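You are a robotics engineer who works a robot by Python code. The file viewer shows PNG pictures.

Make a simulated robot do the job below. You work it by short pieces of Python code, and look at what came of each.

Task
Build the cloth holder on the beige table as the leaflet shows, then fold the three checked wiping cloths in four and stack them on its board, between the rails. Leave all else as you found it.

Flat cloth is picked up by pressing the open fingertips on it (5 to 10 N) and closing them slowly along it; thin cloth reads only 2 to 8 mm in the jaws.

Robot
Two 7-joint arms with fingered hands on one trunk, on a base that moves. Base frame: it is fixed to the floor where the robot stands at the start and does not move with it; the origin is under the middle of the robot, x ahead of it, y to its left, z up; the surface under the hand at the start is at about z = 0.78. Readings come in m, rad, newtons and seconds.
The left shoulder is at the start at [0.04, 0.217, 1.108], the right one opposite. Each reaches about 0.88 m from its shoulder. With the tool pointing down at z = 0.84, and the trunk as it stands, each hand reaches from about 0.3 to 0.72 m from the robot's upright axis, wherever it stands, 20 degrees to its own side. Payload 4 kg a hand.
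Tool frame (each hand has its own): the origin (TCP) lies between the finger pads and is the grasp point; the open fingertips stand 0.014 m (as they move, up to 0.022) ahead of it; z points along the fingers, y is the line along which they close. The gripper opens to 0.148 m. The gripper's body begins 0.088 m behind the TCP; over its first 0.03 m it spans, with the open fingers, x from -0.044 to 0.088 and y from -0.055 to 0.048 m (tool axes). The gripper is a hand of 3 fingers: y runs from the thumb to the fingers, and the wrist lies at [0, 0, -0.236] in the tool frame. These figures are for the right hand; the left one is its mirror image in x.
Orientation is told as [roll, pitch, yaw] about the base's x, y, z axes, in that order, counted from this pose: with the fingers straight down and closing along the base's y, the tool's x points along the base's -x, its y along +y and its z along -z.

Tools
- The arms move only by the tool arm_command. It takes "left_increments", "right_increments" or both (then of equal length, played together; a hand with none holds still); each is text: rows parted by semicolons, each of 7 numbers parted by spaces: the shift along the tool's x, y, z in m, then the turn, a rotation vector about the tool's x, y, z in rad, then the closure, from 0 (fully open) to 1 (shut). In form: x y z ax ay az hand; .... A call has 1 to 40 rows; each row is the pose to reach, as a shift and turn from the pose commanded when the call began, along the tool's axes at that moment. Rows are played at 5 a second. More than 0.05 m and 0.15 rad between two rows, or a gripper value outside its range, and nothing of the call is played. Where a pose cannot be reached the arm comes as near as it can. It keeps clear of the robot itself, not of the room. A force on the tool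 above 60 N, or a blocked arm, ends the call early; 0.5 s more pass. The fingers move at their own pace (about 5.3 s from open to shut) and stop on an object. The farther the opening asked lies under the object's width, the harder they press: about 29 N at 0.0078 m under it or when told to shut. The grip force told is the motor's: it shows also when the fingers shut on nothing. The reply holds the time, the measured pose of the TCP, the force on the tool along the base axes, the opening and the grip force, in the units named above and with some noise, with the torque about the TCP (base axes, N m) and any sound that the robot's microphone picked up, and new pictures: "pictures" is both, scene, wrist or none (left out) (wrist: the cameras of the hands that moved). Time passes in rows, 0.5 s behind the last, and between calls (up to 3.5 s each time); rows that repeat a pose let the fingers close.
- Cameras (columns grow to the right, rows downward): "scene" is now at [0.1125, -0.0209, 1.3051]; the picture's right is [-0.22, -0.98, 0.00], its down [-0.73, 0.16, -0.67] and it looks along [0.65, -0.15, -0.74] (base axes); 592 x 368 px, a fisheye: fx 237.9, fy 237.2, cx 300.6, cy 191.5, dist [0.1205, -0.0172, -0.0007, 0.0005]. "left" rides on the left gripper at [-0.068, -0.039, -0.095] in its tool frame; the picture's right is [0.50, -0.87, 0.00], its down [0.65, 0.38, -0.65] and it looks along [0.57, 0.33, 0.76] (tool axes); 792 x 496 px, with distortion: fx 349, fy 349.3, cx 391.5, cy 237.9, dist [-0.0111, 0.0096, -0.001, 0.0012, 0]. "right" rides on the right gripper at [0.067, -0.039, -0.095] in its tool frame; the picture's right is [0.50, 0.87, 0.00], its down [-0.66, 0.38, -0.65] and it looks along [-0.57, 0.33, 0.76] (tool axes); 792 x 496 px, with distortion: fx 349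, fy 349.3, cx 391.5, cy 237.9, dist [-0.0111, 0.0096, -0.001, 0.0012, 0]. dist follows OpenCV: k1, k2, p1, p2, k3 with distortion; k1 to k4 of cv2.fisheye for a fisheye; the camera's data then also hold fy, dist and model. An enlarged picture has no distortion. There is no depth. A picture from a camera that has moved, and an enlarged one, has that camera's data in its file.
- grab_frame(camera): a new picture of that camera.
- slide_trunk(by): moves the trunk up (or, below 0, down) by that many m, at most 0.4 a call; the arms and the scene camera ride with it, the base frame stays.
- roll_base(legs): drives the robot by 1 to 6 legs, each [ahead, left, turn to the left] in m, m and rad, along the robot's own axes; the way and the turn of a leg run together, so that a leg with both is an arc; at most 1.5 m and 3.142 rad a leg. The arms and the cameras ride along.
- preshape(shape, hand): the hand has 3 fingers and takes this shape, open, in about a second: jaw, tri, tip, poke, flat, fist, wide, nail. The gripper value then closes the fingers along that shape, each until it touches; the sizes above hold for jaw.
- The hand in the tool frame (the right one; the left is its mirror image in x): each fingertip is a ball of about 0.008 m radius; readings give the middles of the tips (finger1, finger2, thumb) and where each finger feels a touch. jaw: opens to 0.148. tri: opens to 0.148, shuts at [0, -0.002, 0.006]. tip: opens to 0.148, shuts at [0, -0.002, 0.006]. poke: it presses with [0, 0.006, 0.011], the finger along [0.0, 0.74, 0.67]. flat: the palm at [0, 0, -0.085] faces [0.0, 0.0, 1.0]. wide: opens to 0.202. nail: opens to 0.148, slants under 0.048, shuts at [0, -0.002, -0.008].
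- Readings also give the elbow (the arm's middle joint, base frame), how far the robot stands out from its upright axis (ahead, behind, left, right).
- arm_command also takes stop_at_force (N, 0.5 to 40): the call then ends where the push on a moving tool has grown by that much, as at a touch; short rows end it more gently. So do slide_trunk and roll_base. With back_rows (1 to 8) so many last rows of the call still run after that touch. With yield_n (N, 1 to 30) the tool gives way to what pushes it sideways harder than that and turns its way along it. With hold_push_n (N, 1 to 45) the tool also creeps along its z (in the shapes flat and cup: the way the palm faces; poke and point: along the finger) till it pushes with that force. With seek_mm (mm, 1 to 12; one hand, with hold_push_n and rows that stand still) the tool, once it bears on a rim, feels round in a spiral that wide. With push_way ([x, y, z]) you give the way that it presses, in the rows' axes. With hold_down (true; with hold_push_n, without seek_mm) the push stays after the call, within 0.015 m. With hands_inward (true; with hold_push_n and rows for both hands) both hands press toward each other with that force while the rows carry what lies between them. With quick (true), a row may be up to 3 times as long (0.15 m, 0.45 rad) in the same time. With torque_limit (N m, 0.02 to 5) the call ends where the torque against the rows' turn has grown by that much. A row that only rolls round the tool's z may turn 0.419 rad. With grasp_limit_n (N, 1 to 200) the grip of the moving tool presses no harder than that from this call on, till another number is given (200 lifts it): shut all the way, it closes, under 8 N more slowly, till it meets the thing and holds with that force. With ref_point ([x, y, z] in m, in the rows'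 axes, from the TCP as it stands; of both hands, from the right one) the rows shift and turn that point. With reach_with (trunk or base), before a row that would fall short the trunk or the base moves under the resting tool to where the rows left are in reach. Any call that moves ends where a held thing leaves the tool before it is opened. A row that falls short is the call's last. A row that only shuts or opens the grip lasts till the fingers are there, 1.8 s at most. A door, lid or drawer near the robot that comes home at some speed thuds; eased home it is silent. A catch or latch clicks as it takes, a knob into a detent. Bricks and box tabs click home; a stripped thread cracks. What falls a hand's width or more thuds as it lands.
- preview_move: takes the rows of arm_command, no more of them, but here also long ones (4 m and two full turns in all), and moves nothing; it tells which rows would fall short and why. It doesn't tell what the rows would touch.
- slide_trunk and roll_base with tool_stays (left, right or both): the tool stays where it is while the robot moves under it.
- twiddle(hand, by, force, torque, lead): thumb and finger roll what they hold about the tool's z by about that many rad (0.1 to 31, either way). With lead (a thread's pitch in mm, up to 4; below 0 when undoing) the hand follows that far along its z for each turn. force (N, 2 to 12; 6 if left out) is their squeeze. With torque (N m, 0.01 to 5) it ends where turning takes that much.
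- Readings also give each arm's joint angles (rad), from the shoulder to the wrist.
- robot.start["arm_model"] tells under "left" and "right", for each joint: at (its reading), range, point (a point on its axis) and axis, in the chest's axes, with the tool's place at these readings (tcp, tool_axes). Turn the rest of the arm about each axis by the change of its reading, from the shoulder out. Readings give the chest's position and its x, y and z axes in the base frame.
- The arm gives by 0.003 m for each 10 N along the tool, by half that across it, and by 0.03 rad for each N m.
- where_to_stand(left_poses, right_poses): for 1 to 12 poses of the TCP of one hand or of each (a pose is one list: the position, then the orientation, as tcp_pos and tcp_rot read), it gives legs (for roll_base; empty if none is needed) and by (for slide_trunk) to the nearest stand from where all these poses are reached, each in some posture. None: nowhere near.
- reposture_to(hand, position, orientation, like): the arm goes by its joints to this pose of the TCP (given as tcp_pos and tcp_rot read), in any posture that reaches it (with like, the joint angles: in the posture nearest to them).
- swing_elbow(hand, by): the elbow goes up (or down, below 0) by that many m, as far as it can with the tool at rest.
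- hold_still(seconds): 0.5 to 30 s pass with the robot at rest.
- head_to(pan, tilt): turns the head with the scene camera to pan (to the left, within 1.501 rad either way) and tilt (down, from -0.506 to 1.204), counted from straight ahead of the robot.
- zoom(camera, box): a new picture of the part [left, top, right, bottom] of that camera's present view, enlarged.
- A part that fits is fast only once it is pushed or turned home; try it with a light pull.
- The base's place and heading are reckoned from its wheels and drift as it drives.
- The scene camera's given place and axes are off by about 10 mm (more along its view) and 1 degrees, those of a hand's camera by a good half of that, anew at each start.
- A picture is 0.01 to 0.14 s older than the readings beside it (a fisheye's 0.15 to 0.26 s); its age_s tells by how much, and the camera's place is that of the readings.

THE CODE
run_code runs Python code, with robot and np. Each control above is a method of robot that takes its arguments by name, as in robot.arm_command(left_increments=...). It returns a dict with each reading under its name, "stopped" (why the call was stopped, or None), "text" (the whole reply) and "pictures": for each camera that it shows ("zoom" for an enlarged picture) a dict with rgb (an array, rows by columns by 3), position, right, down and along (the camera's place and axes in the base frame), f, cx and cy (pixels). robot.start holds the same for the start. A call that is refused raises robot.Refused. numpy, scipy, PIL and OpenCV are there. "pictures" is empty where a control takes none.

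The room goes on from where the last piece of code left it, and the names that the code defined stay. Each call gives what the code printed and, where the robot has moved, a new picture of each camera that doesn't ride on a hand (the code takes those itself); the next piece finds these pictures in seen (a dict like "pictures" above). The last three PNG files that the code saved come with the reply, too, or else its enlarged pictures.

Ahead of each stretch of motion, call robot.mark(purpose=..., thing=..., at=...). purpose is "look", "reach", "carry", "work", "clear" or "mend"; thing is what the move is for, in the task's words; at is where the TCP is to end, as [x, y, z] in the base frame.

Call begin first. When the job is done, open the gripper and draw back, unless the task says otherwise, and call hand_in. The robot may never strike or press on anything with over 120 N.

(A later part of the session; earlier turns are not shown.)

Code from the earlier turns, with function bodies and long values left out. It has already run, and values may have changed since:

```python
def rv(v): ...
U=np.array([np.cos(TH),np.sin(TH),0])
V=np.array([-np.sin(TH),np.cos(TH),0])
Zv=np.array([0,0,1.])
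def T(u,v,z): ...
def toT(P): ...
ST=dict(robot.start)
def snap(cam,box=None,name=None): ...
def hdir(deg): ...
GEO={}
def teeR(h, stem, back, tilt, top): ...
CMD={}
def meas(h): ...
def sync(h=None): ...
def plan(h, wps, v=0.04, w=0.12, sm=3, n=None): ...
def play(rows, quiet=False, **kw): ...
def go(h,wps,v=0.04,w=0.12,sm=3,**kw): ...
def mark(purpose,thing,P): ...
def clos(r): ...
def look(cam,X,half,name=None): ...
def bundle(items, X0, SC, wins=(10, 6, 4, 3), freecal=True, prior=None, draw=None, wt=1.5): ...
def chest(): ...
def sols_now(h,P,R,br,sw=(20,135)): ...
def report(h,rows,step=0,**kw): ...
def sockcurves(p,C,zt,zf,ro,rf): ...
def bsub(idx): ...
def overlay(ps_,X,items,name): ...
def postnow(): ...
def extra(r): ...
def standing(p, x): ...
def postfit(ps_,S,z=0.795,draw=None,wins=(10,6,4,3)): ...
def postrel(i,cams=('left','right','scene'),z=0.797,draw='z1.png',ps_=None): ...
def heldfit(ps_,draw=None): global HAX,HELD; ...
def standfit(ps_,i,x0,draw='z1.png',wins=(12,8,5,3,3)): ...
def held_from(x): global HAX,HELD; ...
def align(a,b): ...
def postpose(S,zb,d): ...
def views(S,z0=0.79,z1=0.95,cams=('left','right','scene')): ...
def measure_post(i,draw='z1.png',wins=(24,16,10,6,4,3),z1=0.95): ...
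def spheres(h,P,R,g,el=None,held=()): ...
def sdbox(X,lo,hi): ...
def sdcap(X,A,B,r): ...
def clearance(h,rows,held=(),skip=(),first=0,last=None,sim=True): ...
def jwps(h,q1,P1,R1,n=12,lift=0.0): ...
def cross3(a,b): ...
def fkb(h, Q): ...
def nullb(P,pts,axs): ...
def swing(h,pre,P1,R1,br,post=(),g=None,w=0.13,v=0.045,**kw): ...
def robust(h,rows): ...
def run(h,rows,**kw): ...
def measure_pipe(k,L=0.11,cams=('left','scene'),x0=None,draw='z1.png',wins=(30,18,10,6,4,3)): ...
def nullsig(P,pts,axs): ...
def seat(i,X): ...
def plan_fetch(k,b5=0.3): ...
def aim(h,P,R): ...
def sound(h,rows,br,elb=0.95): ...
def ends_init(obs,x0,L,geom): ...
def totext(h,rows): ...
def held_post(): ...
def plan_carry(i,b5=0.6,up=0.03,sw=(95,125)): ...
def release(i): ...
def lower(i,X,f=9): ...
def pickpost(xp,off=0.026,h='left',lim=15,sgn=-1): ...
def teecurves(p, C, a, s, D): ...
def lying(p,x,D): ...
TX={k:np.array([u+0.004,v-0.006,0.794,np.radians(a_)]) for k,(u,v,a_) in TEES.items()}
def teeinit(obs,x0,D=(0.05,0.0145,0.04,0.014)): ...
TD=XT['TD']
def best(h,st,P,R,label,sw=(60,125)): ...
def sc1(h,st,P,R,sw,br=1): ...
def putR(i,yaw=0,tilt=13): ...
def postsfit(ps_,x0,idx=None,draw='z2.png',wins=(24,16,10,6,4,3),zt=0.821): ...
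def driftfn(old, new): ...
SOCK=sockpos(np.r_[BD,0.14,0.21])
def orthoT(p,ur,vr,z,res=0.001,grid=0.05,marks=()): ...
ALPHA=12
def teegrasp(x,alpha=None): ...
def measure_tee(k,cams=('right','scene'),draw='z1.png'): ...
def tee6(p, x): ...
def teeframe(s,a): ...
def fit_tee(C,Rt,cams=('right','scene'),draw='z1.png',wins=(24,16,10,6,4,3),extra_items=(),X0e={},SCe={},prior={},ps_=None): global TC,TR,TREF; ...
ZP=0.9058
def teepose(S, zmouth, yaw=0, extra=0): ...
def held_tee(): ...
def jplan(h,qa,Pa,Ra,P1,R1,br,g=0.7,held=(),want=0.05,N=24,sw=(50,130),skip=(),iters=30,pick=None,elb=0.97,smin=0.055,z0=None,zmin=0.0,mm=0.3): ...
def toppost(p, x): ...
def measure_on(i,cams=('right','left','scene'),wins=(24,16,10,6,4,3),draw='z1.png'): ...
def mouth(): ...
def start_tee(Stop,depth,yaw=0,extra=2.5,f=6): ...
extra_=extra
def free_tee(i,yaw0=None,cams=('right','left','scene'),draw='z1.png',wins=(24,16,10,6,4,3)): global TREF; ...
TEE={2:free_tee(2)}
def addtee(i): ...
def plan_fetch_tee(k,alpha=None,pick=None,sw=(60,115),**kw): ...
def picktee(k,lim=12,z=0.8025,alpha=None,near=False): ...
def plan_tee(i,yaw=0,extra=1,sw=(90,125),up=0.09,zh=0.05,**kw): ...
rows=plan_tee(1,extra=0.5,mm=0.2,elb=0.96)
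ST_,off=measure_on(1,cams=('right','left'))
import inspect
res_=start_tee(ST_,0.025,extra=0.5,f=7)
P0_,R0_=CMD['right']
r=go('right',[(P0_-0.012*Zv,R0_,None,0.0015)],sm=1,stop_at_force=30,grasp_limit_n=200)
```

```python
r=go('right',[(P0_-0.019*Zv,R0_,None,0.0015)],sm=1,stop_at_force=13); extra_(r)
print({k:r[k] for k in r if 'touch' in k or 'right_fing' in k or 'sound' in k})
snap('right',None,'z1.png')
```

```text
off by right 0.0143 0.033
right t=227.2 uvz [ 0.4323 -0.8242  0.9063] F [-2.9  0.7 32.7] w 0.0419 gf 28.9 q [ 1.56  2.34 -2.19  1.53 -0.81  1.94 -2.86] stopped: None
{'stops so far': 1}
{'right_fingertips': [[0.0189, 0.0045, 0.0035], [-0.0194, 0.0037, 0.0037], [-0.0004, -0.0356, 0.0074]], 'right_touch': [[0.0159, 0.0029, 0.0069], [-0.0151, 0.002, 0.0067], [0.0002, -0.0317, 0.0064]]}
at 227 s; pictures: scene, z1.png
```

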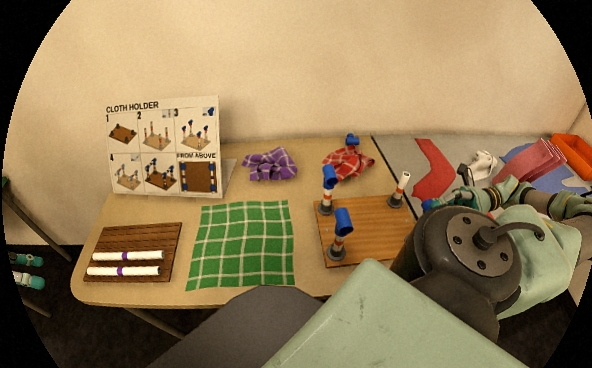

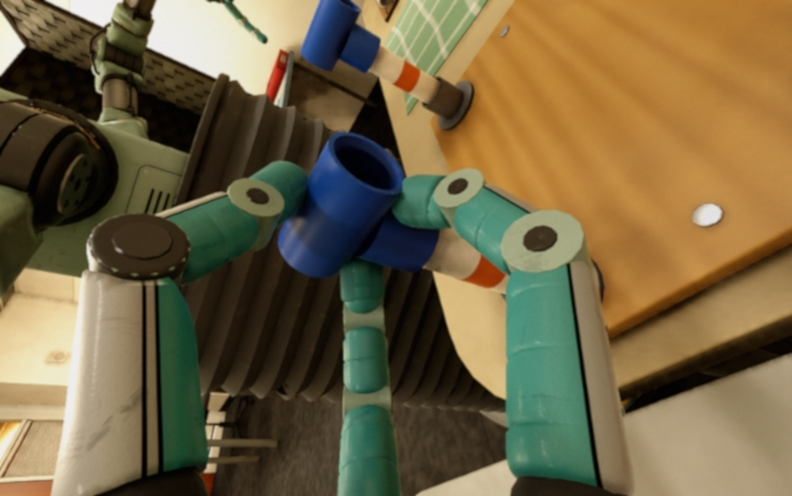

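```python
mark('work','try the tee with a light pull',P0_+0.008*Zv)
r=go('right',[(P0_+0.008*Zv,R0_,None,0.005)],sm=1); extra_(r)
print({k:r[k] for k in r if 'touch' in k or 'right_fing' in k or 'sound' in k})
snap('right',None,'z1.png'); look('left',[SOCK[1]+0.94*Zv,SOCK[1]+0.79*Zv],20,'z2.png');
```

```text
right t=229.0 uvz [ 0.4322 -0.8264  0.9193] F [-2.7  3.  -1.4] w 0.0386 gf 20.1 q [ 1.5   2.36 -2.12  1.58 -0.81  1.92 -2.82] stopped: None
{'stops so far': 1}
{'right_fingertips': [[0.0189, 0.0106, 0.0036], [-0.0186, 0.0097, 0.0044], [0.0, -0.0288, 0.0058]], 'right_touch': [[0.0167, 0.0089, 0.0072], [-0.016, 0.0075, 0.0076], [0.0001, -0.0256, 0.0074]]}
at 229 s; pictures: scene, z1.png, z2.png
```

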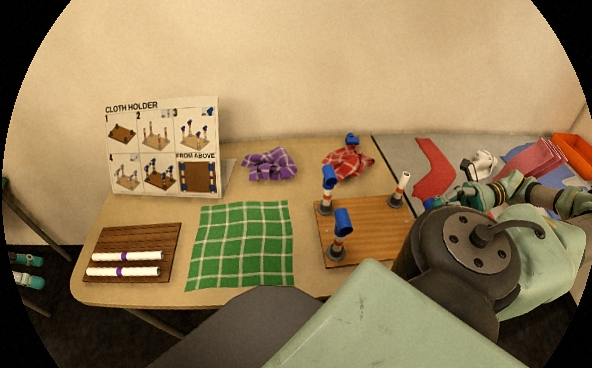

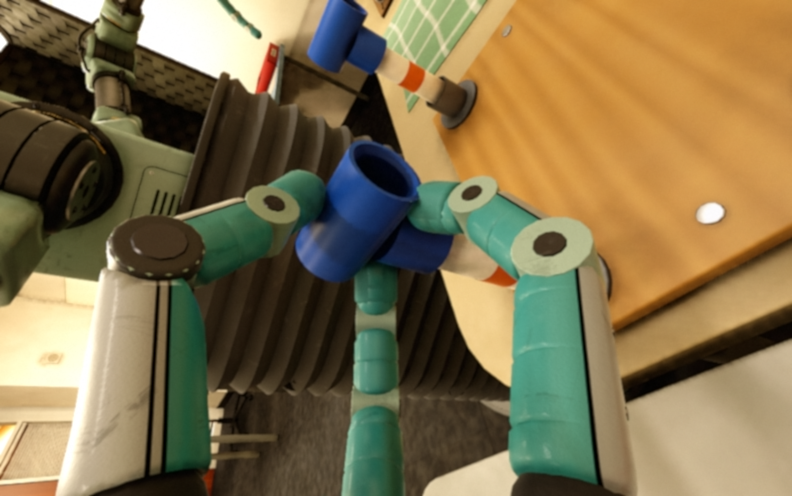

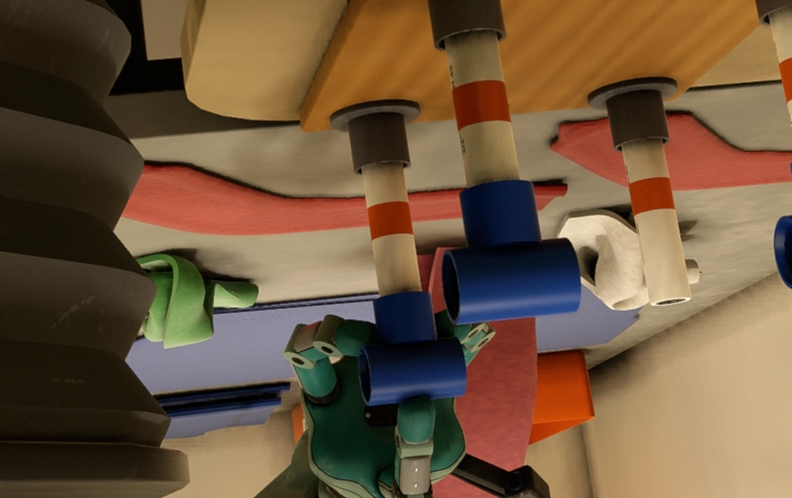

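```python
mark('work','seat the tee on the post again',P0_)
r=go('right',[(P0_+0.0005*Zv,R0_,None,0.004)],sm=1,stop_at_force=7)
sync('right'); Pn,R=CMD['right']
mark('clear','let go of the tee',Pn)
r=play({'right':[(Pn+0.001*Zv,R,clos(0.042))]*2}); sync('right')
TEE[1]=free_tee(1,cams=('right','left')); addtee(1)
```

```text
right t=230.3 uvz [ 0.4324 -0.826   0.9134] F [-2.8  2.8  1.9] w 0.0386 gf 29.1 q [ 1.52  2.35 -2.14  1.56 -0.81  1.92 -2.83] stopped: None
right t=231.4 uvz [ 0.4316 -0.8267  0.913 ] F [-3.1  2.7 -0.7] w 0.0686 gf 0.0 q [ 1.52  2.36 -2.14  1.57 -0.82  1.92 -2.83] stopped: None
median px [0.5, 0.61, 0.42, 0.67]
tee 1 [ 0.4306 -0.8186  0.9217] yaw to board -0.1 pitch -0.1 stem [-0.0009 -0.0118 -0.9999] post [ 0.4305 -0.8186 -0.0001  0.0136]
at 231 s; pictures: scene, z1.png
```

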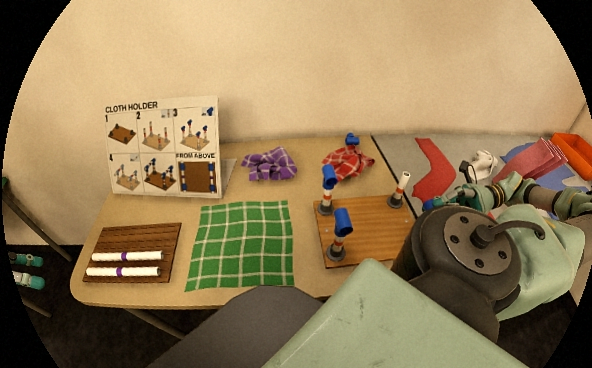

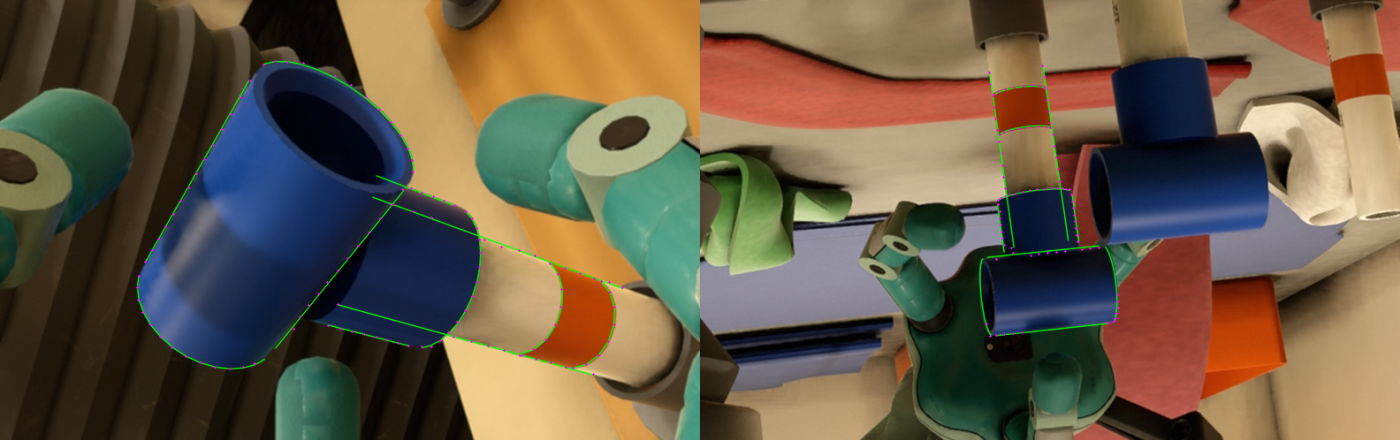

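```python
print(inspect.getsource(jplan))
print(TX['C'])
rows=plan_fetch_tee('C')
report('right',rows,step=3)
```

```text
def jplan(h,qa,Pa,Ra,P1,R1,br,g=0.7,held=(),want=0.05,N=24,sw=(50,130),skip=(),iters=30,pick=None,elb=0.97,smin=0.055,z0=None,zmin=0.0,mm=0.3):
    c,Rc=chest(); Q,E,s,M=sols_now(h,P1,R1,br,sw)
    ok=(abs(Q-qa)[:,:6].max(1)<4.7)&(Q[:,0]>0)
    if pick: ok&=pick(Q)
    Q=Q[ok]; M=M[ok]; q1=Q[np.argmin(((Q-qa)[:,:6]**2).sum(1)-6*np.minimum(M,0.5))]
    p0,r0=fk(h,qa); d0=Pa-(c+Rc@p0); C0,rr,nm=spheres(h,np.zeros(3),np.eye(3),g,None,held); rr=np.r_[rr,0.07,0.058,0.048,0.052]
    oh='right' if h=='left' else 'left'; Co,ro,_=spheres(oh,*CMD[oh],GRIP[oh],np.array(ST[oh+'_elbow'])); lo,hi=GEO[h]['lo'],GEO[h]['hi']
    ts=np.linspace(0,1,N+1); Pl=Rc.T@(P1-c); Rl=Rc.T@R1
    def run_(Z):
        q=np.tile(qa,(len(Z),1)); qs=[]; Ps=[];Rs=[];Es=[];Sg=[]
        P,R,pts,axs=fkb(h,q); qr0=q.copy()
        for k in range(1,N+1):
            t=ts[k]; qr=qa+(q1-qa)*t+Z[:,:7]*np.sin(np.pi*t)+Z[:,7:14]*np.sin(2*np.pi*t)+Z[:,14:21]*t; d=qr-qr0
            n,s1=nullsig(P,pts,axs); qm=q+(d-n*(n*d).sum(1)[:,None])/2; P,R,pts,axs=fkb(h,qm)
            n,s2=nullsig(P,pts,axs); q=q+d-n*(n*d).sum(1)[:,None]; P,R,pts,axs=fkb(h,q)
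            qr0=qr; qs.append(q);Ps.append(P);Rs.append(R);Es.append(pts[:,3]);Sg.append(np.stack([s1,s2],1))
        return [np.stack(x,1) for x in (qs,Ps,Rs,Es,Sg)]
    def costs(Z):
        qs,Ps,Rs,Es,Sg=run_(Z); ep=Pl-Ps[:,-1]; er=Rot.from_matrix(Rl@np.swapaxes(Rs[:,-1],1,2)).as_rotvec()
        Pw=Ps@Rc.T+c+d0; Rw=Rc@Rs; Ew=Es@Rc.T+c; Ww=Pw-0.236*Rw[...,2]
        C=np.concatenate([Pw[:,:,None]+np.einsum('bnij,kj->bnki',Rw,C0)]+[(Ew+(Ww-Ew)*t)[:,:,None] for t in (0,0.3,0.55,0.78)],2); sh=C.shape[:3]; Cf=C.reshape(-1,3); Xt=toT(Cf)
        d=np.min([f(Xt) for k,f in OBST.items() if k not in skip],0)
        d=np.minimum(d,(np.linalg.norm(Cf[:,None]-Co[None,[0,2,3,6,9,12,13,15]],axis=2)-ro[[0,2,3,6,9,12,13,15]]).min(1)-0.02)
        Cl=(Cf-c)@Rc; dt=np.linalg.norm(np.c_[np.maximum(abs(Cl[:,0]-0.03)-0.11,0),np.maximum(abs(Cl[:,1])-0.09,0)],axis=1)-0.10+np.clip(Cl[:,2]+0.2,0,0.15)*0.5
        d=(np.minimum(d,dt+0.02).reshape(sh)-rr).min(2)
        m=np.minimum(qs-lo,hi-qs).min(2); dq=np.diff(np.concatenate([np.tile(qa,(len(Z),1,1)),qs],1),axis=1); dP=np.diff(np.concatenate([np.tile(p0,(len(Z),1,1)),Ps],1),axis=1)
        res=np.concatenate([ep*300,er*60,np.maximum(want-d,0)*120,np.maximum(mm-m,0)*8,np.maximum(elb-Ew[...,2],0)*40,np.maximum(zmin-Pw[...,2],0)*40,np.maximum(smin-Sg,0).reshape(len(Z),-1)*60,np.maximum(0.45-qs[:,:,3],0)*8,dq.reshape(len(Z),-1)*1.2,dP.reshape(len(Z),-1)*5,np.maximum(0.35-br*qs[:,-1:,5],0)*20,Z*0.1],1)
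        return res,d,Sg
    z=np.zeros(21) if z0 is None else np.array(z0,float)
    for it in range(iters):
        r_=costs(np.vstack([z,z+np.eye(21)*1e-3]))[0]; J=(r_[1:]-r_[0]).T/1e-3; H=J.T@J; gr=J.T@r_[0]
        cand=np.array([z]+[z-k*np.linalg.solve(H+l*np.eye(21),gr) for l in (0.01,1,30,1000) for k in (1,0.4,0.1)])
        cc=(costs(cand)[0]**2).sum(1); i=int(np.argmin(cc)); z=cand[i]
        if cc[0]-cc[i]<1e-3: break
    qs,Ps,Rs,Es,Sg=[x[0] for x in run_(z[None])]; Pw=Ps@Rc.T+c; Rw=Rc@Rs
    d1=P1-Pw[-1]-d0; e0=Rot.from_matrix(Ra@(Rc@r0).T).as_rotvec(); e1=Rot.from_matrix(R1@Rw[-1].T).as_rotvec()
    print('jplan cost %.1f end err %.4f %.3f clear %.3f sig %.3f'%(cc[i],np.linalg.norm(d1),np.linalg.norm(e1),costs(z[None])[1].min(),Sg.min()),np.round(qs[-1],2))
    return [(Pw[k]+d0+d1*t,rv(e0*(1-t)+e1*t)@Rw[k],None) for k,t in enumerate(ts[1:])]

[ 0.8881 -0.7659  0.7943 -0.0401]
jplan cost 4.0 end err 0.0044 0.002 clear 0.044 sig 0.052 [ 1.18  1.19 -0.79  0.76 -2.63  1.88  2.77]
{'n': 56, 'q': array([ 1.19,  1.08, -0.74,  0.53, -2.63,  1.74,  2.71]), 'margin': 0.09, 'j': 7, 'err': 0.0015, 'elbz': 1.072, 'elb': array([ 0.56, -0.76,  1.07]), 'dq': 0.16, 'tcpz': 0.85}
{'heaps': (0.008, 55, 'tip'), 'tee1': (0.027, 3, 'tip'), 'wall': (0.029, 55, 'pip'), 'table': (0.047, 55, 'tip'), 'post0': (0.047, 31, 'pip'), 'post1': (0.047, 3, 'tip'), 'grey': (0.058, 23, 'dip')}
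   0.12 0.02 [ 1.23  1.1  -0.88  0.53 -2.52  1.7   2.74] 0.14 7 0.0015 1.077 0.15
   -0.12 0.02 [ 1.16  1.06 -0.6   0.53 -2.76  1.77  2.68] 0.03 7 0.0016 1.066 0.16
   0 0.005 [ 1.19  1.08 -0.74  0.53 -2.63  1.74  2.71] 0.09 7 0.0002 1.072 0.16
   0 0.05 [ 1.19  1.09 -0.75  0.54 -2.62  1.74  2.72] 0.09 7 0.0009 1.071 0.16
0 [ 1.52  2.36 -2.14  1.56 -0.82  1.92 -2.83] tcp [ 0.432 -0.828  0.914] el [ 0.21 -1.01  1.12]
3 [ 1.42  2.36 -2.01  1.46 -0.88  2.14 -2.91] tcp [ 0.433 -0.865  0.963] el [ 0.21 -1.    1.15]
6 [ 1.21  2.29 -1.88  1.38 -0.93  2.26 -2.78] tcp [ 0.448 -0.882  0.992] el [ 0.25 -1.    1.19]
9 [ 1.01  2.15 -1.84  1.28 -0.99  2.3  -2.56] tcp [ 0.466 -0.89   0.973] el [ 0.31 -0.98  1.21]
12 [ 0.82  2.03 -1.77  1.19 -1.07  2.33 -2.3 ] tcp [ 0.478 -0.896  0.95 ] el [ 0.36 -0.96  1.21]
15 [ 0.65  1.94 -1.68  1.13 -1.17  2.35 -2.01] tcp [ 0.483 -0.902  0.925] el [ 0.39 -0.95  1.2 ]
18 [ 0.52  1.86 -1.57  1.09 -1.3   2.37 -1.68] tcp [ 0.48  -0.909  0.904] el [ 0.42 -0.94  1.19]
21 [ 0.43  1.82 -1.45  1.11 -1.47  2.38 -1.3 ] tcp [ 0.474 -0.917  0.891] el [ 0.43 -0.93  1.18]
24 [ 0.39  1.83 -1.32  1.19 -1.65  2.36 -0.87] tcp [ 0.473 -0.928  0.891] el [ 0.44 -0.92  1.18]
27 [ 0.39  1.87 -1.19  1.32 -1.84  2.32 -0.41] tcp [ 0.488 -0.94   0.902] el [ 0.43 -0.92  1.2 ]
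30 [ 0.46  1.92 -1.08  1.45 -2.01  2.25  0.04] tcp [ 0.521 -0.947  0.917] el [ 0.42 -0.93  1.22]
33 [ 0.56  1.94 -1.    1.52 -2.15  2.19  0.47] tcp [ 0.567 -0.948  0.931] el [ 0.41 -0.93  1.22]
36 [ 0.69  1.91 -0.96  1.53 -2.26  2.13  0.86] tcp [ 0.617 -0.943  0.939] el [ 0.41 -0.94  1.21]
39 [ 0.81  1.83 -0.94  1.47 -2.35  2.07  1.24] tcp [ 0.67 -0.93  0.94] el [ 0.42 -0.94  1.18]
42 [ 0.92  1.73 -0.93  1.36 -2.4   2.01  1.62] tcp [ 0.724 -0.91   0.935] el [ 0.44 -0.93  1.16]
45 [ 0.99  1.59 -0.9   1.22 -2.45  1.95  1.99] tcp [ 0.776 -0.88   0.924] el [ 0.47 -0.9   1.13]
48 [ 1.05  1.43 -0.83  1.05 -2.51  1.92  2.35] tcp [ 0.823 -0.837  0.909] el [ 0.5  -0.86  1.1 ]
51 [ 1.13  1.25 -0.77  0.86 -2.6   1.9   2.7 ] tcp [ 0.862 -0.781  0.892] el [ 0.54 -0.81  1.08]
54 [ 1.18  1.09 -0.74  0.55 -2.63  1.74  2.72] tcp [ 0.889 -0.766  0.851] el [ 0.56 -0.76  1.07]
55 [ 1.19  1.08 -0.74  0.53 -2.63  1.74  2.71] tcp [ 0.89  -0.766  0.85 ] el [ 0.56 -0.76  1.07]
at 231 s; pictures: none, as the robot has not moved
```

```python
print(GEO['right']['lo'],GEO['right']['hi'],ALPHA)
for al in (ALPHA,ALPHA+5,ALPHA-5):
    Pg,Rg=teegrasp(TX['C'],al); Pg[2]=0.8025
    Q,E,s,M=sols_now('right',Pg,Rg,1,(40,140))
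    print(al,np.round(toT(Rg[:,2]),2),len(Q))
    for q,m in list(zip(Q,M))[::max(1,len(Q)//8)]: print('   ',np.round(q,2),round(m,2))
```

```text
[-1.1519 -0.4014 -2.5656  0.0349 -2.8623 -2.8623 -3.002 ] [2.9671 2.5656 2.5656 2.5133 2.8623 2.8623 3.002 ] 12
12 [ 0.21 -0.01 -0.98] 0
17 [ 0.29 -0.01 -0.96] 10
    [ 0.91  1.02 -0.31  0.62 -2.83  1.63  2.76] 0.03
    [ 0.93  1.05 -0.42  0.62 -2.72  1.6   2.79] 0.14
    [ 0.96  1.07 -0.55  0.62 -2.61  1.56  2.83] 0.17
    [ 0.99  1.1  -0.68  0.62 -2.51  1.52  2.87] 0.13
    [ 1.03  1.12 -0.82  0.62 -2.4   1.48  2.9 ] 0.1
    [ 1.08  1.13 -0.96  0.62 -2.29  1.43  2.93] 0.07
    [ 1.14  1.15 -1.12  0.62 -2.18  1.39  2.96] 0.05
    [ 1.2   1.16 -1.28  0.62 -2.06  1.35  2.98] 0.02
    [ 1.27  1.16 -1.44  0.62 -1.95  1.3   3.  ] 0.01
    [ 1.68  1.09 -2.52  0.62 -1.11  1.02  2.98] 0.02
7 [ 0.12 -0.   -0.99] 0
at 231 s; pictures: none, as the robot has not moved
```

```python
def teegrasp(x,alpha=None,top=None):
    top=top or TOP; s=hdir(np.degrees(x[3])); R0=teeR('right',s,Zv,alpha or ALPHA,'t'); return T(*x[:3])-R0@np.array([0,-0.008,0.0036]),teeR('right',s,Zv,alpha or ALPHA,top)
TOP='t'
for top in ('f1','f2'):
  for al in (15,):
    Pg,Rg=teegrasp(TX['C'],al,top); Pg[2]=0.8025
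    Q,E,s,M=sols_now('right',Pg,Rg,1,(40,140))
    print(top,al,'cam dir',np.round(toT(Rg@np.array([0.067,-0.039,-0.095])),3),'thumb',np.round(toT(-Rg[:,1]),2))
    for q,m in list(zip(Q,M))[::max(1,len(Q)//5)]: print('   ',np.round(q,2),round(m,2))
```

```text
f1 15 cam dir [-0.064 -0.065  0.082] thumb [ 0.45 -0.88  0.13]
    [ 1.02  1.   -0.4   0.49 -2.81  1.62  0.61] 0.05
    [ 1.09  1.06 -0.77  0.49 -2.48  1.53  0.7 ] 0.38
    [ 1.21  1.1  -1.18  0.49 -2.15  1.42  0.77] 0.46
    [ 1.35  1.11 -1.61  0.49 -1.81  1.31  0.81] 0.46
    [ 1.49  1.09 -2.05  0.49 -1.46  1.21  0.82] 0.46
    [ 1.6   1.05 -2.45  0.49 -1.1   1.13  0.78] 0.12
f2 15 cam dir [ 0.05  -0.002  0.112] thumb [0.52 0.85 0.13]
    [ 1.02  1.   -0.4   0.49 -2.81  1.62 -1.48] 0.05
    [ 1.09  1.06 -0.77  0.49 -2.48  1.53 -1.39] 0.38
    [ 1.21  1.1  -1.18  0.49 -2.15  1.42 -1.33] 0.46
    [ 1.35  1.11 -1.61  0.49 -1.81  1.31 -1.28] 0.46
    [ 1.49  1.09 -2.05  0.49 -1.46  1.21 -1.28] 0.46
    [ 1.6   1.05 -2.45  0.49 -1.1   1.13 -1.31] 0.12
at 231 s; pictures: none, as the robot has not moved
```

```python
TOP='f1'; ALPHA=16
def picktee(k,lim=12,z=0.8025,alpha=None,near=False):
    Pg,R=teegrasp(TX[k],alpha); Pg[2]=z; s=hdir(np.degrees(TX[k][3]))
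    wp=[(Pg+0.026*Zv+0.009*s,R,None,0.012),(Pg+0.014*Zv+0.003*s,R,None,0.008),(Pg+0.0015*s,R,None,0.008)] if near else [(Pg+0.028*Zv,R,None,0.012),(Pg,R,None,0.01)]
    r=go('right',wp,sm=1,stop_at_force=6)
    P=CMD['right'][0]
    r=play({'right':[(P,R,clos(0.031)),(P,R,1.0),(P,R,1.0)]},grasp_limit_n=lim); print(ST['right_fingertips'],ST['right_touch'])
    return fit_tee(T(*TX[k][:3]),teeframe(s,teegrasp(TX[k],alpha,'t')[1][:,0]))
rows=plan_fetch_tee('C',mm=0.25)
report('right',rows,step=3)
Pg,Rg=teegrasp(TX['C']); Pg[2]=0.8025
end=plan('right',[(r_[0],r_[1],r_[2]) for r_ in rows]+[(Pg,Rg,None)],sm=0,w=0.15,v=0.05); print(report('right',end),clearance('right',end,first=len(end)-1))
```

```text
jplan cost 2.2 end err 0.0042 0.000 clear 0.043 sig 0.054 [ 1.14  1.27 -0.88  0.92 -2.47  1.74  0.85]
{'n': 40, 'q': array([ 1.1 ,  1.19, -0.85,  0.76, -2.44,  1.63,  0.81]), 'margin': 0.09, 'j': 7, 'err': 0.0017, 'elbz': 1.069, 'elb': array([ 0.54, -0.79,  1.07]), 'dq': 0.15, 'tcpz': 0.85}
{'heaps': (0.006, 39, 'tip'), 'tee1': (0.027, 3, 'tip'), 'wall': (0.031, 39, 'dip'), 'table': (0.045, 39, 'tip'), 'post0': (0.046, 17, 'pip'), 'post1': (0.047, 3, 'tip')}
   0.12 0.02 [ 1.14  1.2  -0.95  0.75 -2.38  1.6   0.83] 0.14 7 0.0017 1.074 0.15
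   -0.12 0.02 [ 1.06  1.18 -0.75  0.75 -2.52  1.66  0.78] 0.03 7 0.0017 1.063 0.16
   0 0.005 [ 1.1   1.19 -0.85  0.75 -2.44  1.63  0.81] 0.09 7 0.0002 1.069 0.15
   0 0.05 [ 1.1   1.19 -0.86  0.76 -2.44  1.63  0.81] 0.09 7 0.0004 1.069 0.15
0 [ 1.52  2.36 -2.14  1.56 -0.82  1.92 -2.83] tcp [ 0.432 -0.828  0.914] el [ 0.21 -1.01  1.12]
3 [ 1.42  2.36 -2.01  1.46 -0.88  2.14 -2.91] tcp [ 0.433 -0.865  0.964] el [ 0.21 -1.    1.15]
6 [ 1.21  2.28 -1.9   1.38 -0.95  2.28 -2.8 ] tcp [ 0.446 -0.881  0.99 ] el [ 0.25 -1.    1.19]
9 [ 1.03  2.14 -1.87  1.28 -1.02  2.33 -2.6 ] tcp [ 0.46  -0.887  0.967] el [ 0.31 -0.98  1.2 ]
12 [ 0.85  2.   -1.81  1.19 -1.12  2.38 -2.37] tcp [ 0.47  -0.892  0.941] el [ 0.36 -0.97  1.2 ]
15 [ 0.7   1.89 -1.7   1.12 -1.26  2.42 -2.09] tcp [ 0.474 -0.896  0.914] el [ 0.4  -0.95  1.19]
18 [ 0.6   1.82 -1.52  1.12 -1.48  2.4  -1.71] tcp [ 0.482 -0.903  0.893] el [ 0.42 -0.94  1.17]
21 [ 0.61  1.84 -1.26  1.22 -1.74  2.29 -1.26] tcp [ 0.525 -0.912  0.894] el [ 0.42 -0.93  1.18]
24 [ 0.71  1.86 -1.07  1.31 -1.92  2.13 -0.84] tcp [ 0.598 -0.914  0.91 ] el [ 0.42 -0.94  1.19]
27 [ 0.84  1.81 -0.99  1.31 -2.04  1.96 -0.41] tcp [ 0.676 -0.904  0.921] el [ 0.42 -0.94  1.17]
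30 [ 0.94  1.69 -0.96  1.23 -2.13  1.82  0.04] tcp [ 0.749 -0.878  0.915] el [ 0.45 -0.92  1.15]
33 [ 1.    1.51 -0.9   1.11 -2.26  1.75  0.48] tcp [ 0.815 -0.831  0.898] el [ 0.49 -0.88  1.11]
36 [ 1.1   1.28 -0.86  0.93 -2.44  1.72  0.84] tcp [ 0.872 -0.769  0.881] el [ 0.53 -0.82  1.08]
39 [ 1.1   1.19 -0.85  0.76 -2.44  1.63  0.81] tcp [ 0.89  -0.766  0.85 ] el [ 0.54 -0.79  1.07]
39 [ 1.1   1.19 -0.85  0.76 -2.44  1.63  0.81] tcp [ 0.89  -0.766  0.85 ] el [ 0.54 -0.79  1.07]
{'n': 33, 'q': array([ 1.03,  1.12, -0.81,  0.63, -2.4 ,  1.5 ,  0.8 ]), 'margin': 0.1, 'j': 7, 'err': 0.0019, 'elbz': 1.049, 'elb': array([ 0.55, -0.78,  1.05]), 'dq': 0.2, 'tcpz': 0.803} {'heaps': (-0.017, 32, 'dip'), 'table': (-0.002, 32, 'tip'), 'wall': (0.026, 32, 'dip')}
at 231 s; pictures: none, as the robot has not moved
```

```python
r=run('right',rows); sync('right')
ps_=measure_tee('C'); snap('right',None,'z2.png');
```

```text
right t=239.9 uvz [ 0.8907 -0.766   0.8511] F [-0.  -1.   0.1] w 0.0568 gf 0.1 q [ 1.12  1.2  -0.88  0.76 -2.42  1.63  0.81] stopped: None
elbow [ 0.545 -0.794  1.072]
median px [0.38, 0.37]
C [ 0.8899 -0.7659  0.7948 -0.0323] change [0.0019 0.     0.0004 0.0078]
at 240 s; pictures: scene, z1.png, z2.png
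```

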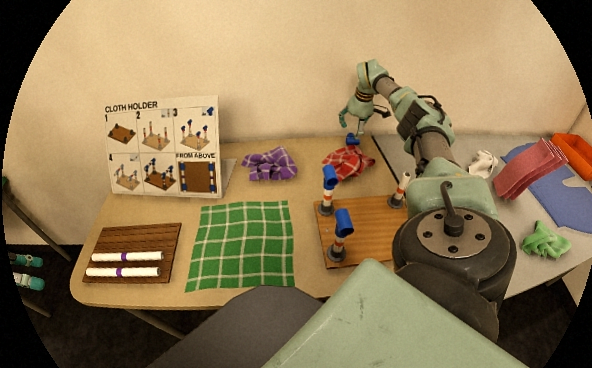

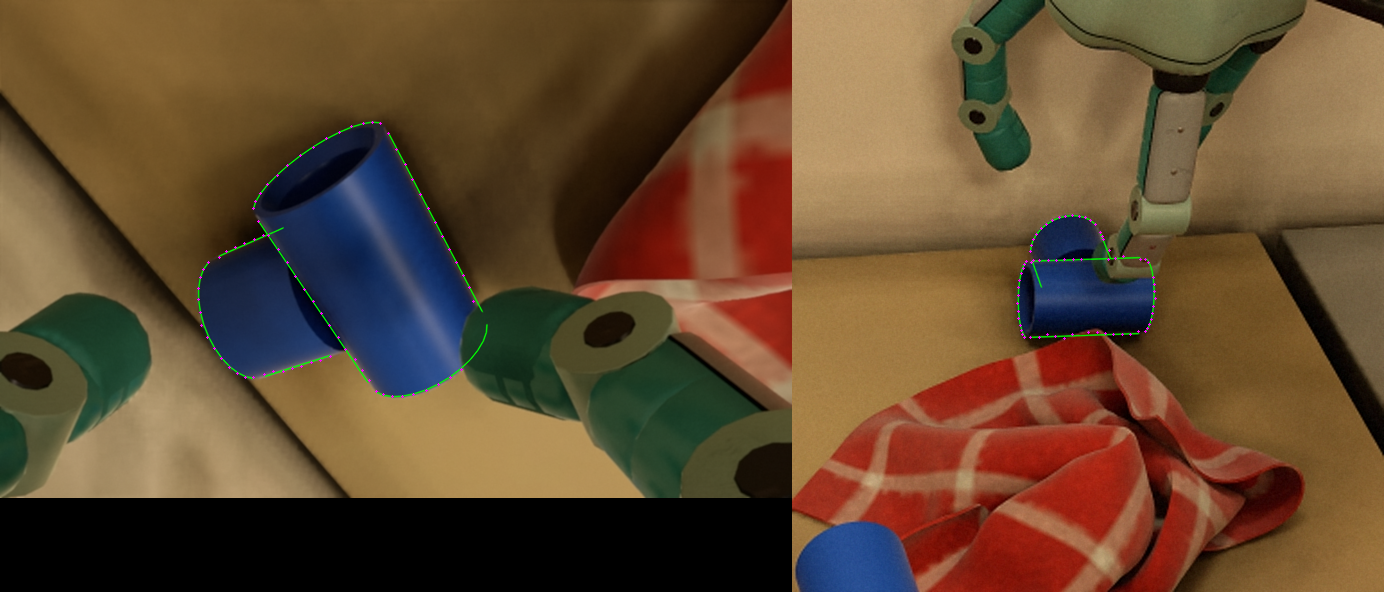

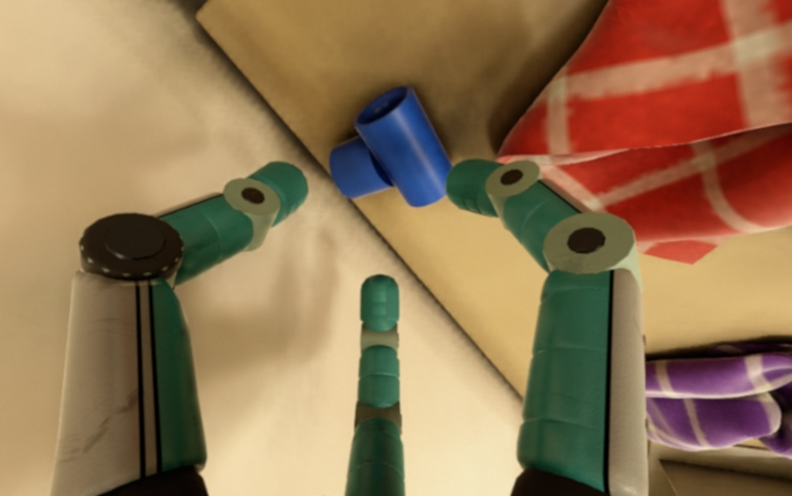

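```python
ps_,X_=picktee('C',z=0.8042,near=True); snap('right',None,'z2.png');
```

```text
right t=242.5 uvz [ 0.8985 -0.766   0.8055] F [ 0.1 -1.3  1.8] w 0.0568 gf 0.1 q [ 1.06  1.12 -0.85  0.61 -2.38  1.49  0.78] stopped: None
right t=244.3 uvz [ 0.8987 -0.766   0.805 ] F [-0.3 -1.3  3. ] w 0.0389 gf 9.3 q [ 1.06  1.12 -0.85  0.61 -2.38  1.49  0.78] stopped: None
[[0.0239, 0.0148, 0.0053], [-0.0205, 0.0082, 0.0047], [0.0003, -0.0252, 0.0049]] [[0.0194, 0.0126, 0.0065], [-0.0149, 0.0094, 0.0053], [0.0019, -0.0208, 0.0073]]
median px [0.54, 0.51]
tee at [ 0.8945 -0.766   0.7952] bar [0.0499 0.9983 0.029 ] stem [ 0.9988 -0.0499  0.0008] sd [0.0005 0.0005 0.0005 0.0113 0.0048 0.0056]
in tool [0.006  0.0033 0.0082] bar [-0.5175  0.8554 -0.021 ] stem [-0.8242 -0.4918  0.2808]
at 244 s; pictures: scene, z1.png, z2.png
```

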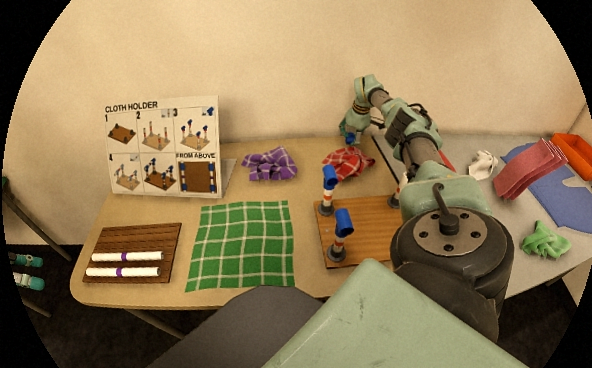

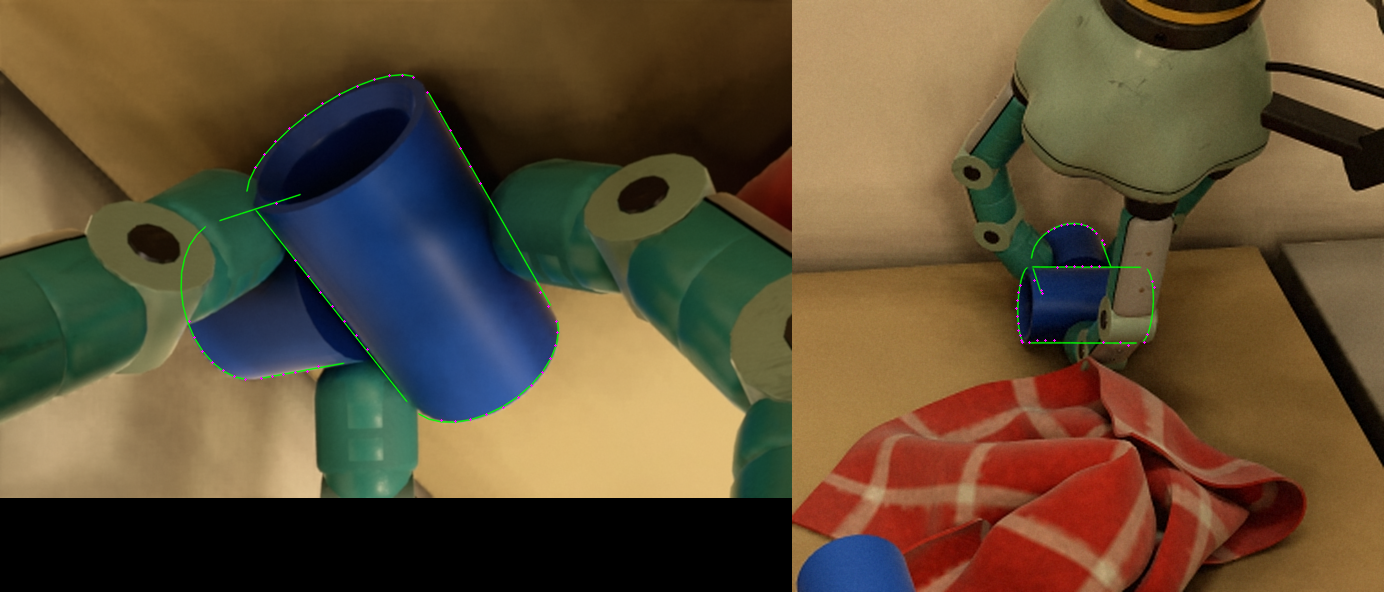

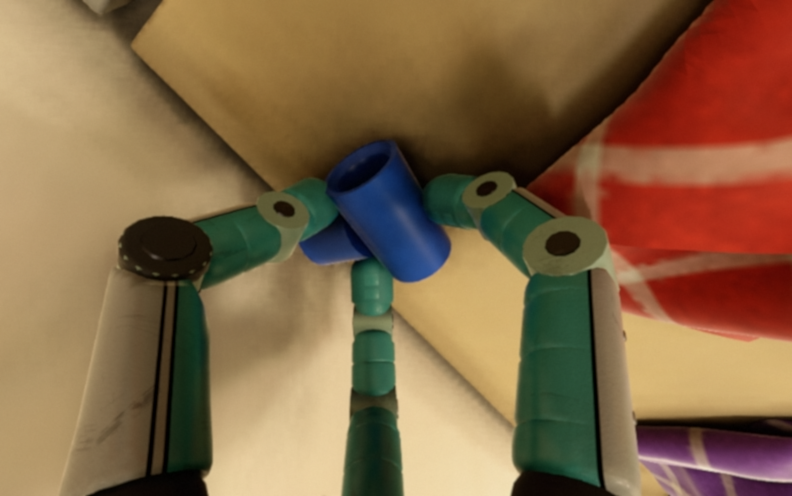

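```python
rows=plan_tee(0,extra=0.5,mm=0.25,elb=0.97)
report('right',rows,step=3); print(sound('right',rows,1))
```

```text
jplan cost 1.3 end err 0.0043 0.000 clear 0.033 sig 0.055 [ 1.41  2.07 -1.79  1.27 -0.8   2.    1.59]
{'n': 24, 'q': array([ 1.46,  2.05, -1.92,  1.24, -0.78,  1.97,  1.51]), 'margin': 0.46, 'j': 5, 'err': 0.0017, 'elbz': 1.053, 'elb': array([ 0.33, -0.99,  1.13]), 'dq': 0.18, 'tcpz': 0.805}
{'post0': (-0.001, 23, 'tee'), 'heaps': (0.048, 4, 'tee')} turn 2.037997690538487
   0.12 0.02 [ 1.38  2.04 -1.92  1.24 -0.72  1.96  1.46] 0.4 5 0.0017 1.048 0.18
   -0.12 0.02 [ 1.55  2.07 -1.93  1.24 -0.84  1.98  1.56] 0.48 2 0.0017 1.057 0.18
   0 0.005 [ 1.46  2.05 -1.92  1.24 -0.77  1.97  1.51] 0.46 5 0.0002 1.053 0.18
   0 0.05 [ 1.47  2.05 -1.92  1.24 -0.79  1.97  1.52] 0.46 5 0.0007 1.053 0.19
to the end {'n': 18, 'q': array([ 1.52,  2.01, -2.06,  1.2 , -0.75,  1.95,  1.43]), 'margin': 0.46, 'j': 5, 'err': 0.002, 'elbz': 1.07, 'elb': array([ 0.34, -0.98,  1.11]), 'dq': 0.22, 'tcpz': 0.848} {'post0': (-0.009, 17, 'tip')}
0 [ 1.06  1.13 -0.85  0.62 -2.38  1.49  0.79] tcp [ 0.898 -0.766  0.805] el [ 0.55 -0.77  1.05]
3 [ 1.07  1.28 -0.87  0.93 -2.4   1.67  0.89] tcp [ 0.873 -0.767  0.868] el [ 0.53 -0.82  1.08]
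6 [ 0.99  1.59 -0.87  1.27 -2.15  1.82  1.05] tcp [ 0.779 -0.802  0.928] el [ 0.47 -0.9   1.13]
9 [ 1.02  1.74 -0.97  1.26 -1.81  1.88  1.19] tcp [ 0.72  -0.815  0.953] el [ 0.44 -0.93  1.16]
12 [ 1.1   1.83 -1.1   1.19 -1.52  1.94  1.31] tcp [ 0.685 -0.818  0.981] el [ 0.41 -0.95  1.16]
15 [ 1.22  1.92 -1.31  1.15 -1.23  1.98  1.43] tcp [ 0.651 -0.824  1.002] el [ 0.38 -0.96  1.16]
18 [ 1.34  2.02 -1.61  1.22 -0.94  1.99  1.54] tcp [ 0.602 -0.828  0.998] el [ 0.34 -0.98  1.15]
21 [ 1.44  2.06 -1.88  1.26 -0.78  1.98  1.53] tcp [ 0.574 -0.827  0.962] el [ 0.32 -0.99  1.13]
23 [ 1.46  2.05 -1.92  1.24 -0.78  1.97  1.51] tcp [ 0.574 -0.827  0.951] el [ 0.33 -0.99  1.13]
True
at 244 s; pictures: none, as the robot has not moved
```

```python
r=run('right',rows); sync('right')
ST_,off=measure_on(0,cams=('right','left'))
```

```text
right t=249.8 uvz [ 0.5727 -0.8257  0.9503] F [-2.9  2.6 -0.4] w 0.0353 gf 8.7 q [ 1.47  2.05 -1.93  1.25 -0.78  1.96  1.51] stopped: None
elbow [ 0.327 -0.986  1.126]
median px [0.32, 0.29, 1.0, 0.57]
tee at [ 0.5725 -0.8144  0.9545] bar [ 0.9966  0.077  -0.0283] stem [-0.0265 -0.0254 -0.9993] sd [0.0005 0.0005 0.0001 0.0045 0.0046 0.0093]
in tool [0.0062 0.004  0.0096] bar [-0.5307  0.8462  0.048 ] stem [-0.8094 -0.5228  0.2676]
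post top [ 0.5734 -0.8168  0.0008 -0.0049] mouth-top [-0.0018  0.0015  0.012 ]
at 250 s; pictures: scene, z1.png
```

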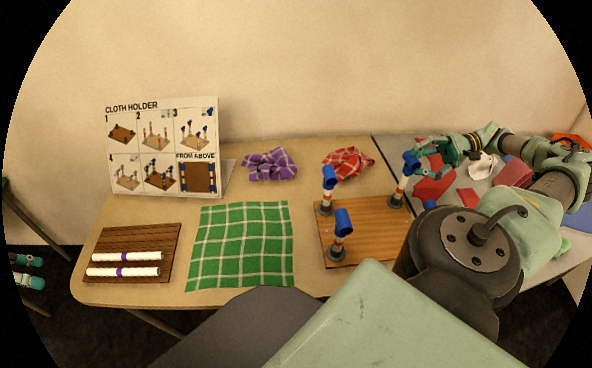

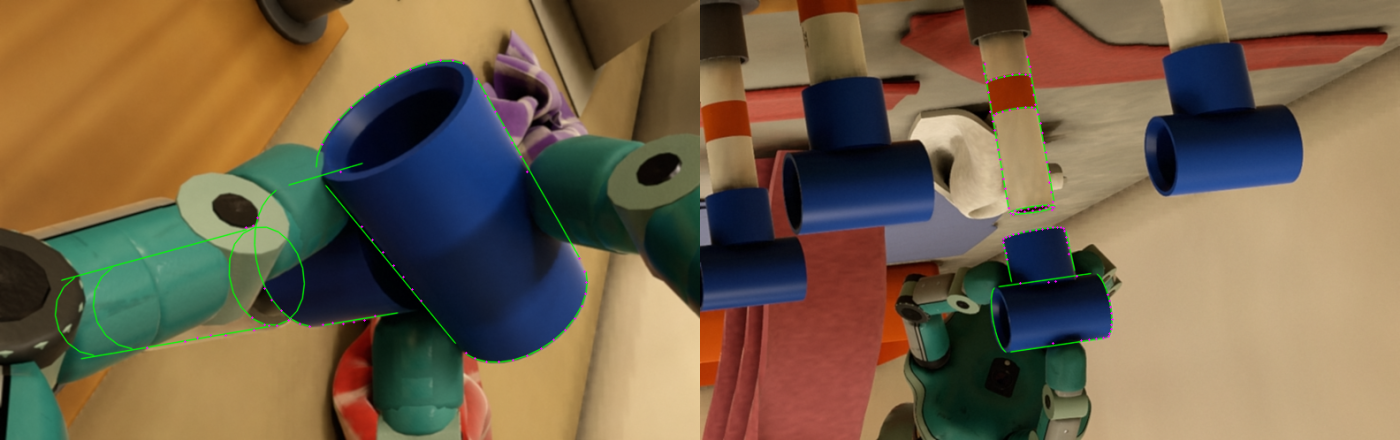

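```python
P,R=meas('right'); C=P+R@TC; S=SOCK[0]; pts=[C+0.03*d for d in (U,-U,V,-V,Zv)]+[S+0.84*Zv]
ps_=[look(cm,pts,{'scene':10,'left':12,'right':40}[cm]) for cm in ('right','left','scene')]; s0=toT(S)[:2]
TREF=R@TR
it=[(p,['t'],tee6) for p in ps_]+[(p,['q'],toppost) for p in ps_[1:]]
X,SD=bundle(it,{'t':np.r_[toT(C),0,0,0],'q':np.r_[s0,0,0]},{'t':[1e-3]*3+[0.01]*3,'q':[1e-3,1e-3,0.01,0.01]},freecal=False,wins=(16,10,6,4,3),draw='z1.png',prior={'q':(np.r_[s0,0,0],[0.003,0.003,0.01,0.01])})
Rt=rv(X['t'][3:])@TREF; C=T(*X['t'][:3]); print(X,SD); print(toT(Rt[:,0]),toT(Rt[:,1]),toT(C+Rt[:,1]*TD[2])-np.r_[X['q'][:2],ZP])
```

```text
median px [0.49, 0.33, 0.4, 0.65, 0.24]
{'t': array([ 0.5726, -0.8141,  0.9546, -0.0019, -0.0057, -0.0246]), 'q': array([ 0.5741, -0.817 ,  0.0131, -0.009 ]), ('right', 249.8): array([-0.0001,  0.    , -0.0004,  0.0001, -0.0001, -0.0003]), ('left', 249.8): array([-0.0023, -0.0017,  0.0008,  0.0002, -0.0003, -0.    ]), ('scene', 249.8): array([ 0.0004,  0.0005, -0.0002, -0.    ,  0.0002,  0.0001])} {'t': array([0.0005, 0.0005, 0.0002, 0.0034, 0.0033, 0.0057]), 'q': array([0.0005, 0.0005, 0.0034, 0.0034]), ('right', 249.8): array([0.0015, 0.0014, 0.0015, 0.0003, 0.0004, 0.0004]), ('left', 249.8): array([0.0006, 0.0007, 0.0013, 0.0005, 0.0005, 0.0005]), ('scene', 249.8): array([0.0009, 0.0009, 0.0013, 0.0005, 0.0004, 0.0005])}
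[ 0.9983  0.0525 -0.0234] [-0.022  -0.0278 -0.9994] [-0.0023  0.0019  0.012 ]
at 250 s; pictures: z1.png
```

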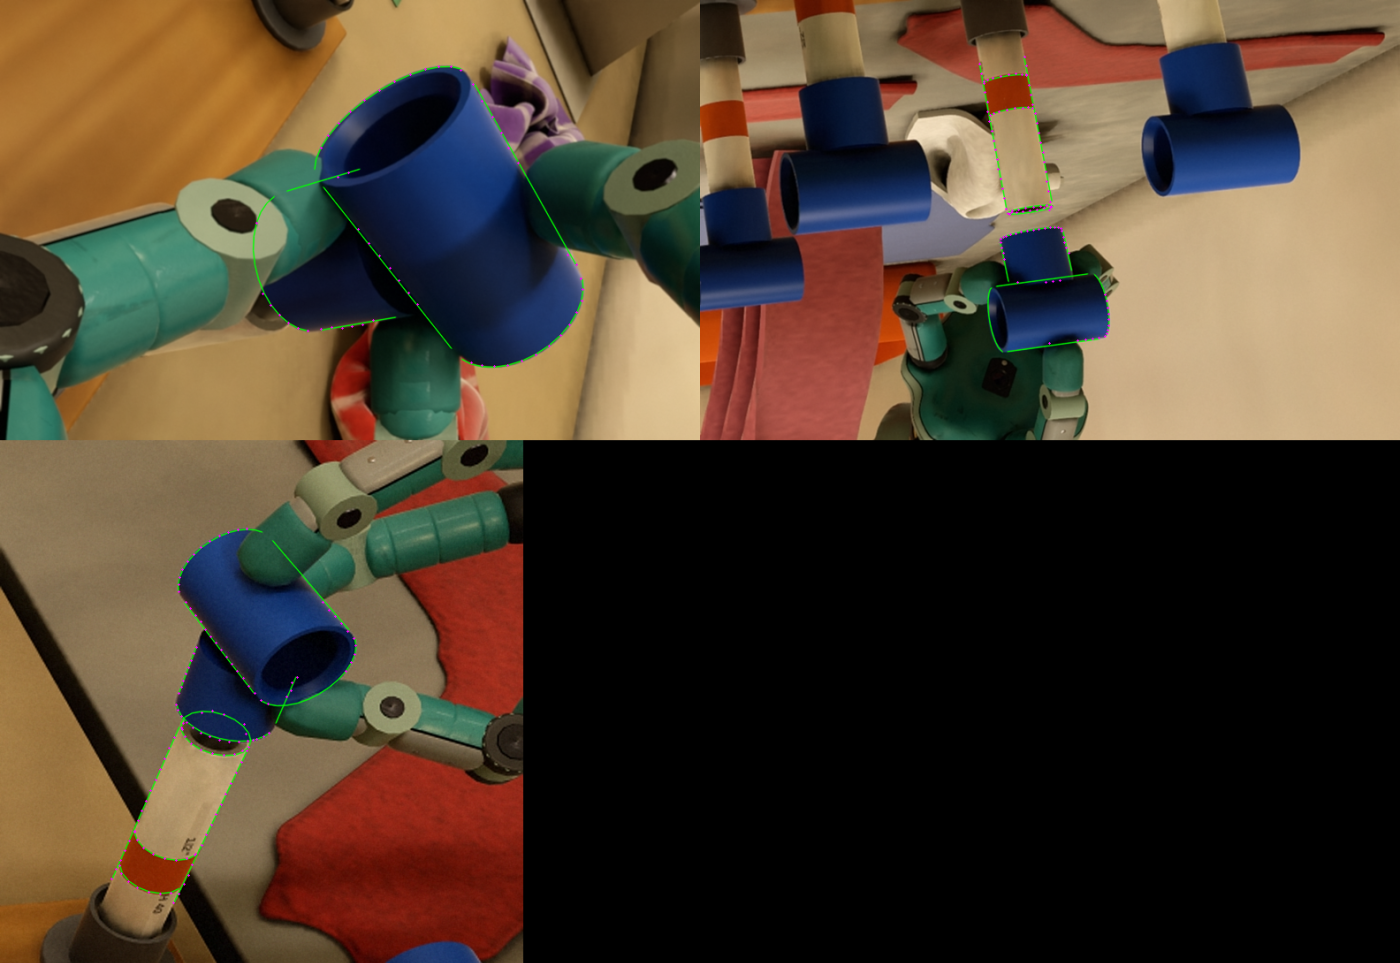

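```python
TC=R.T@(C-P); TR=R.T@Rt; ST_=T(*X['q'][:2],0)
r=start_tee(ST_,0.025,extra=0.5,f=7)
```

```text
right t=253.3 uvz [ 0.5738 -0.8274  0.916 ] F [-3.3  2.3  3. ] w 0.0353 gf 11.2 q [ 1.58  2.04 -2.1   1.22 -0.73  1.91  1.46] stopped: stopped in row 12 (right hand): the force on the tool changed by as much as was asked; the commanded pose now lies on the row's line, as far along as the tool got
mouth-top [-0.0002  0.0011 -0.022 ]
{'stops so far': 1}
at 253 s; pictures: scene
```

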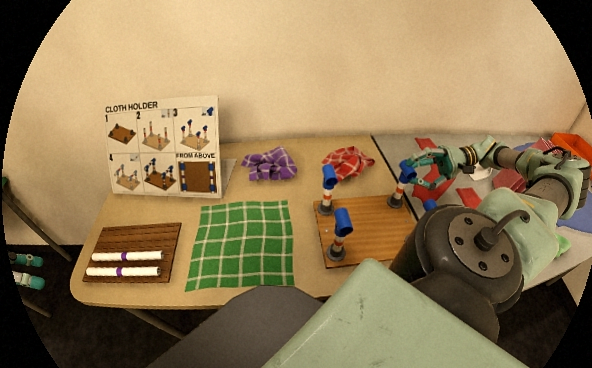

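```python
sync('right'); Pn,R=CMD['right']
mark('clear','let go of the tee',Pn)
r=play({'right':[(Pn+0.001*Zv,R,clos(0.042))]*2}); sync('right')
TEE[0]=free_tee(0); addtee(0)
```

```text
right t=254.9 uvz [ 0.5739 -0.8283  0.9164] F [-3.3  2.7 -0.3] w 0.0683 gf 0.0 q [ 1.57  2.04 -2.09  1.22 -0.73  1.91  1.46] stopped: None
median px [0.45, 0.39, 0.41, 0.61, 0.67, 0.59]
tee 0 [ 0.5744 -0.8163  0.9215] yaw to board 1.5 pitch -0.2 stem [-0.0033 -0.0035 -1.    ] post [ 0.5742 -0.8166 -0.0003  0.0059]
at 255 s; pictures: scene, z1.png
```

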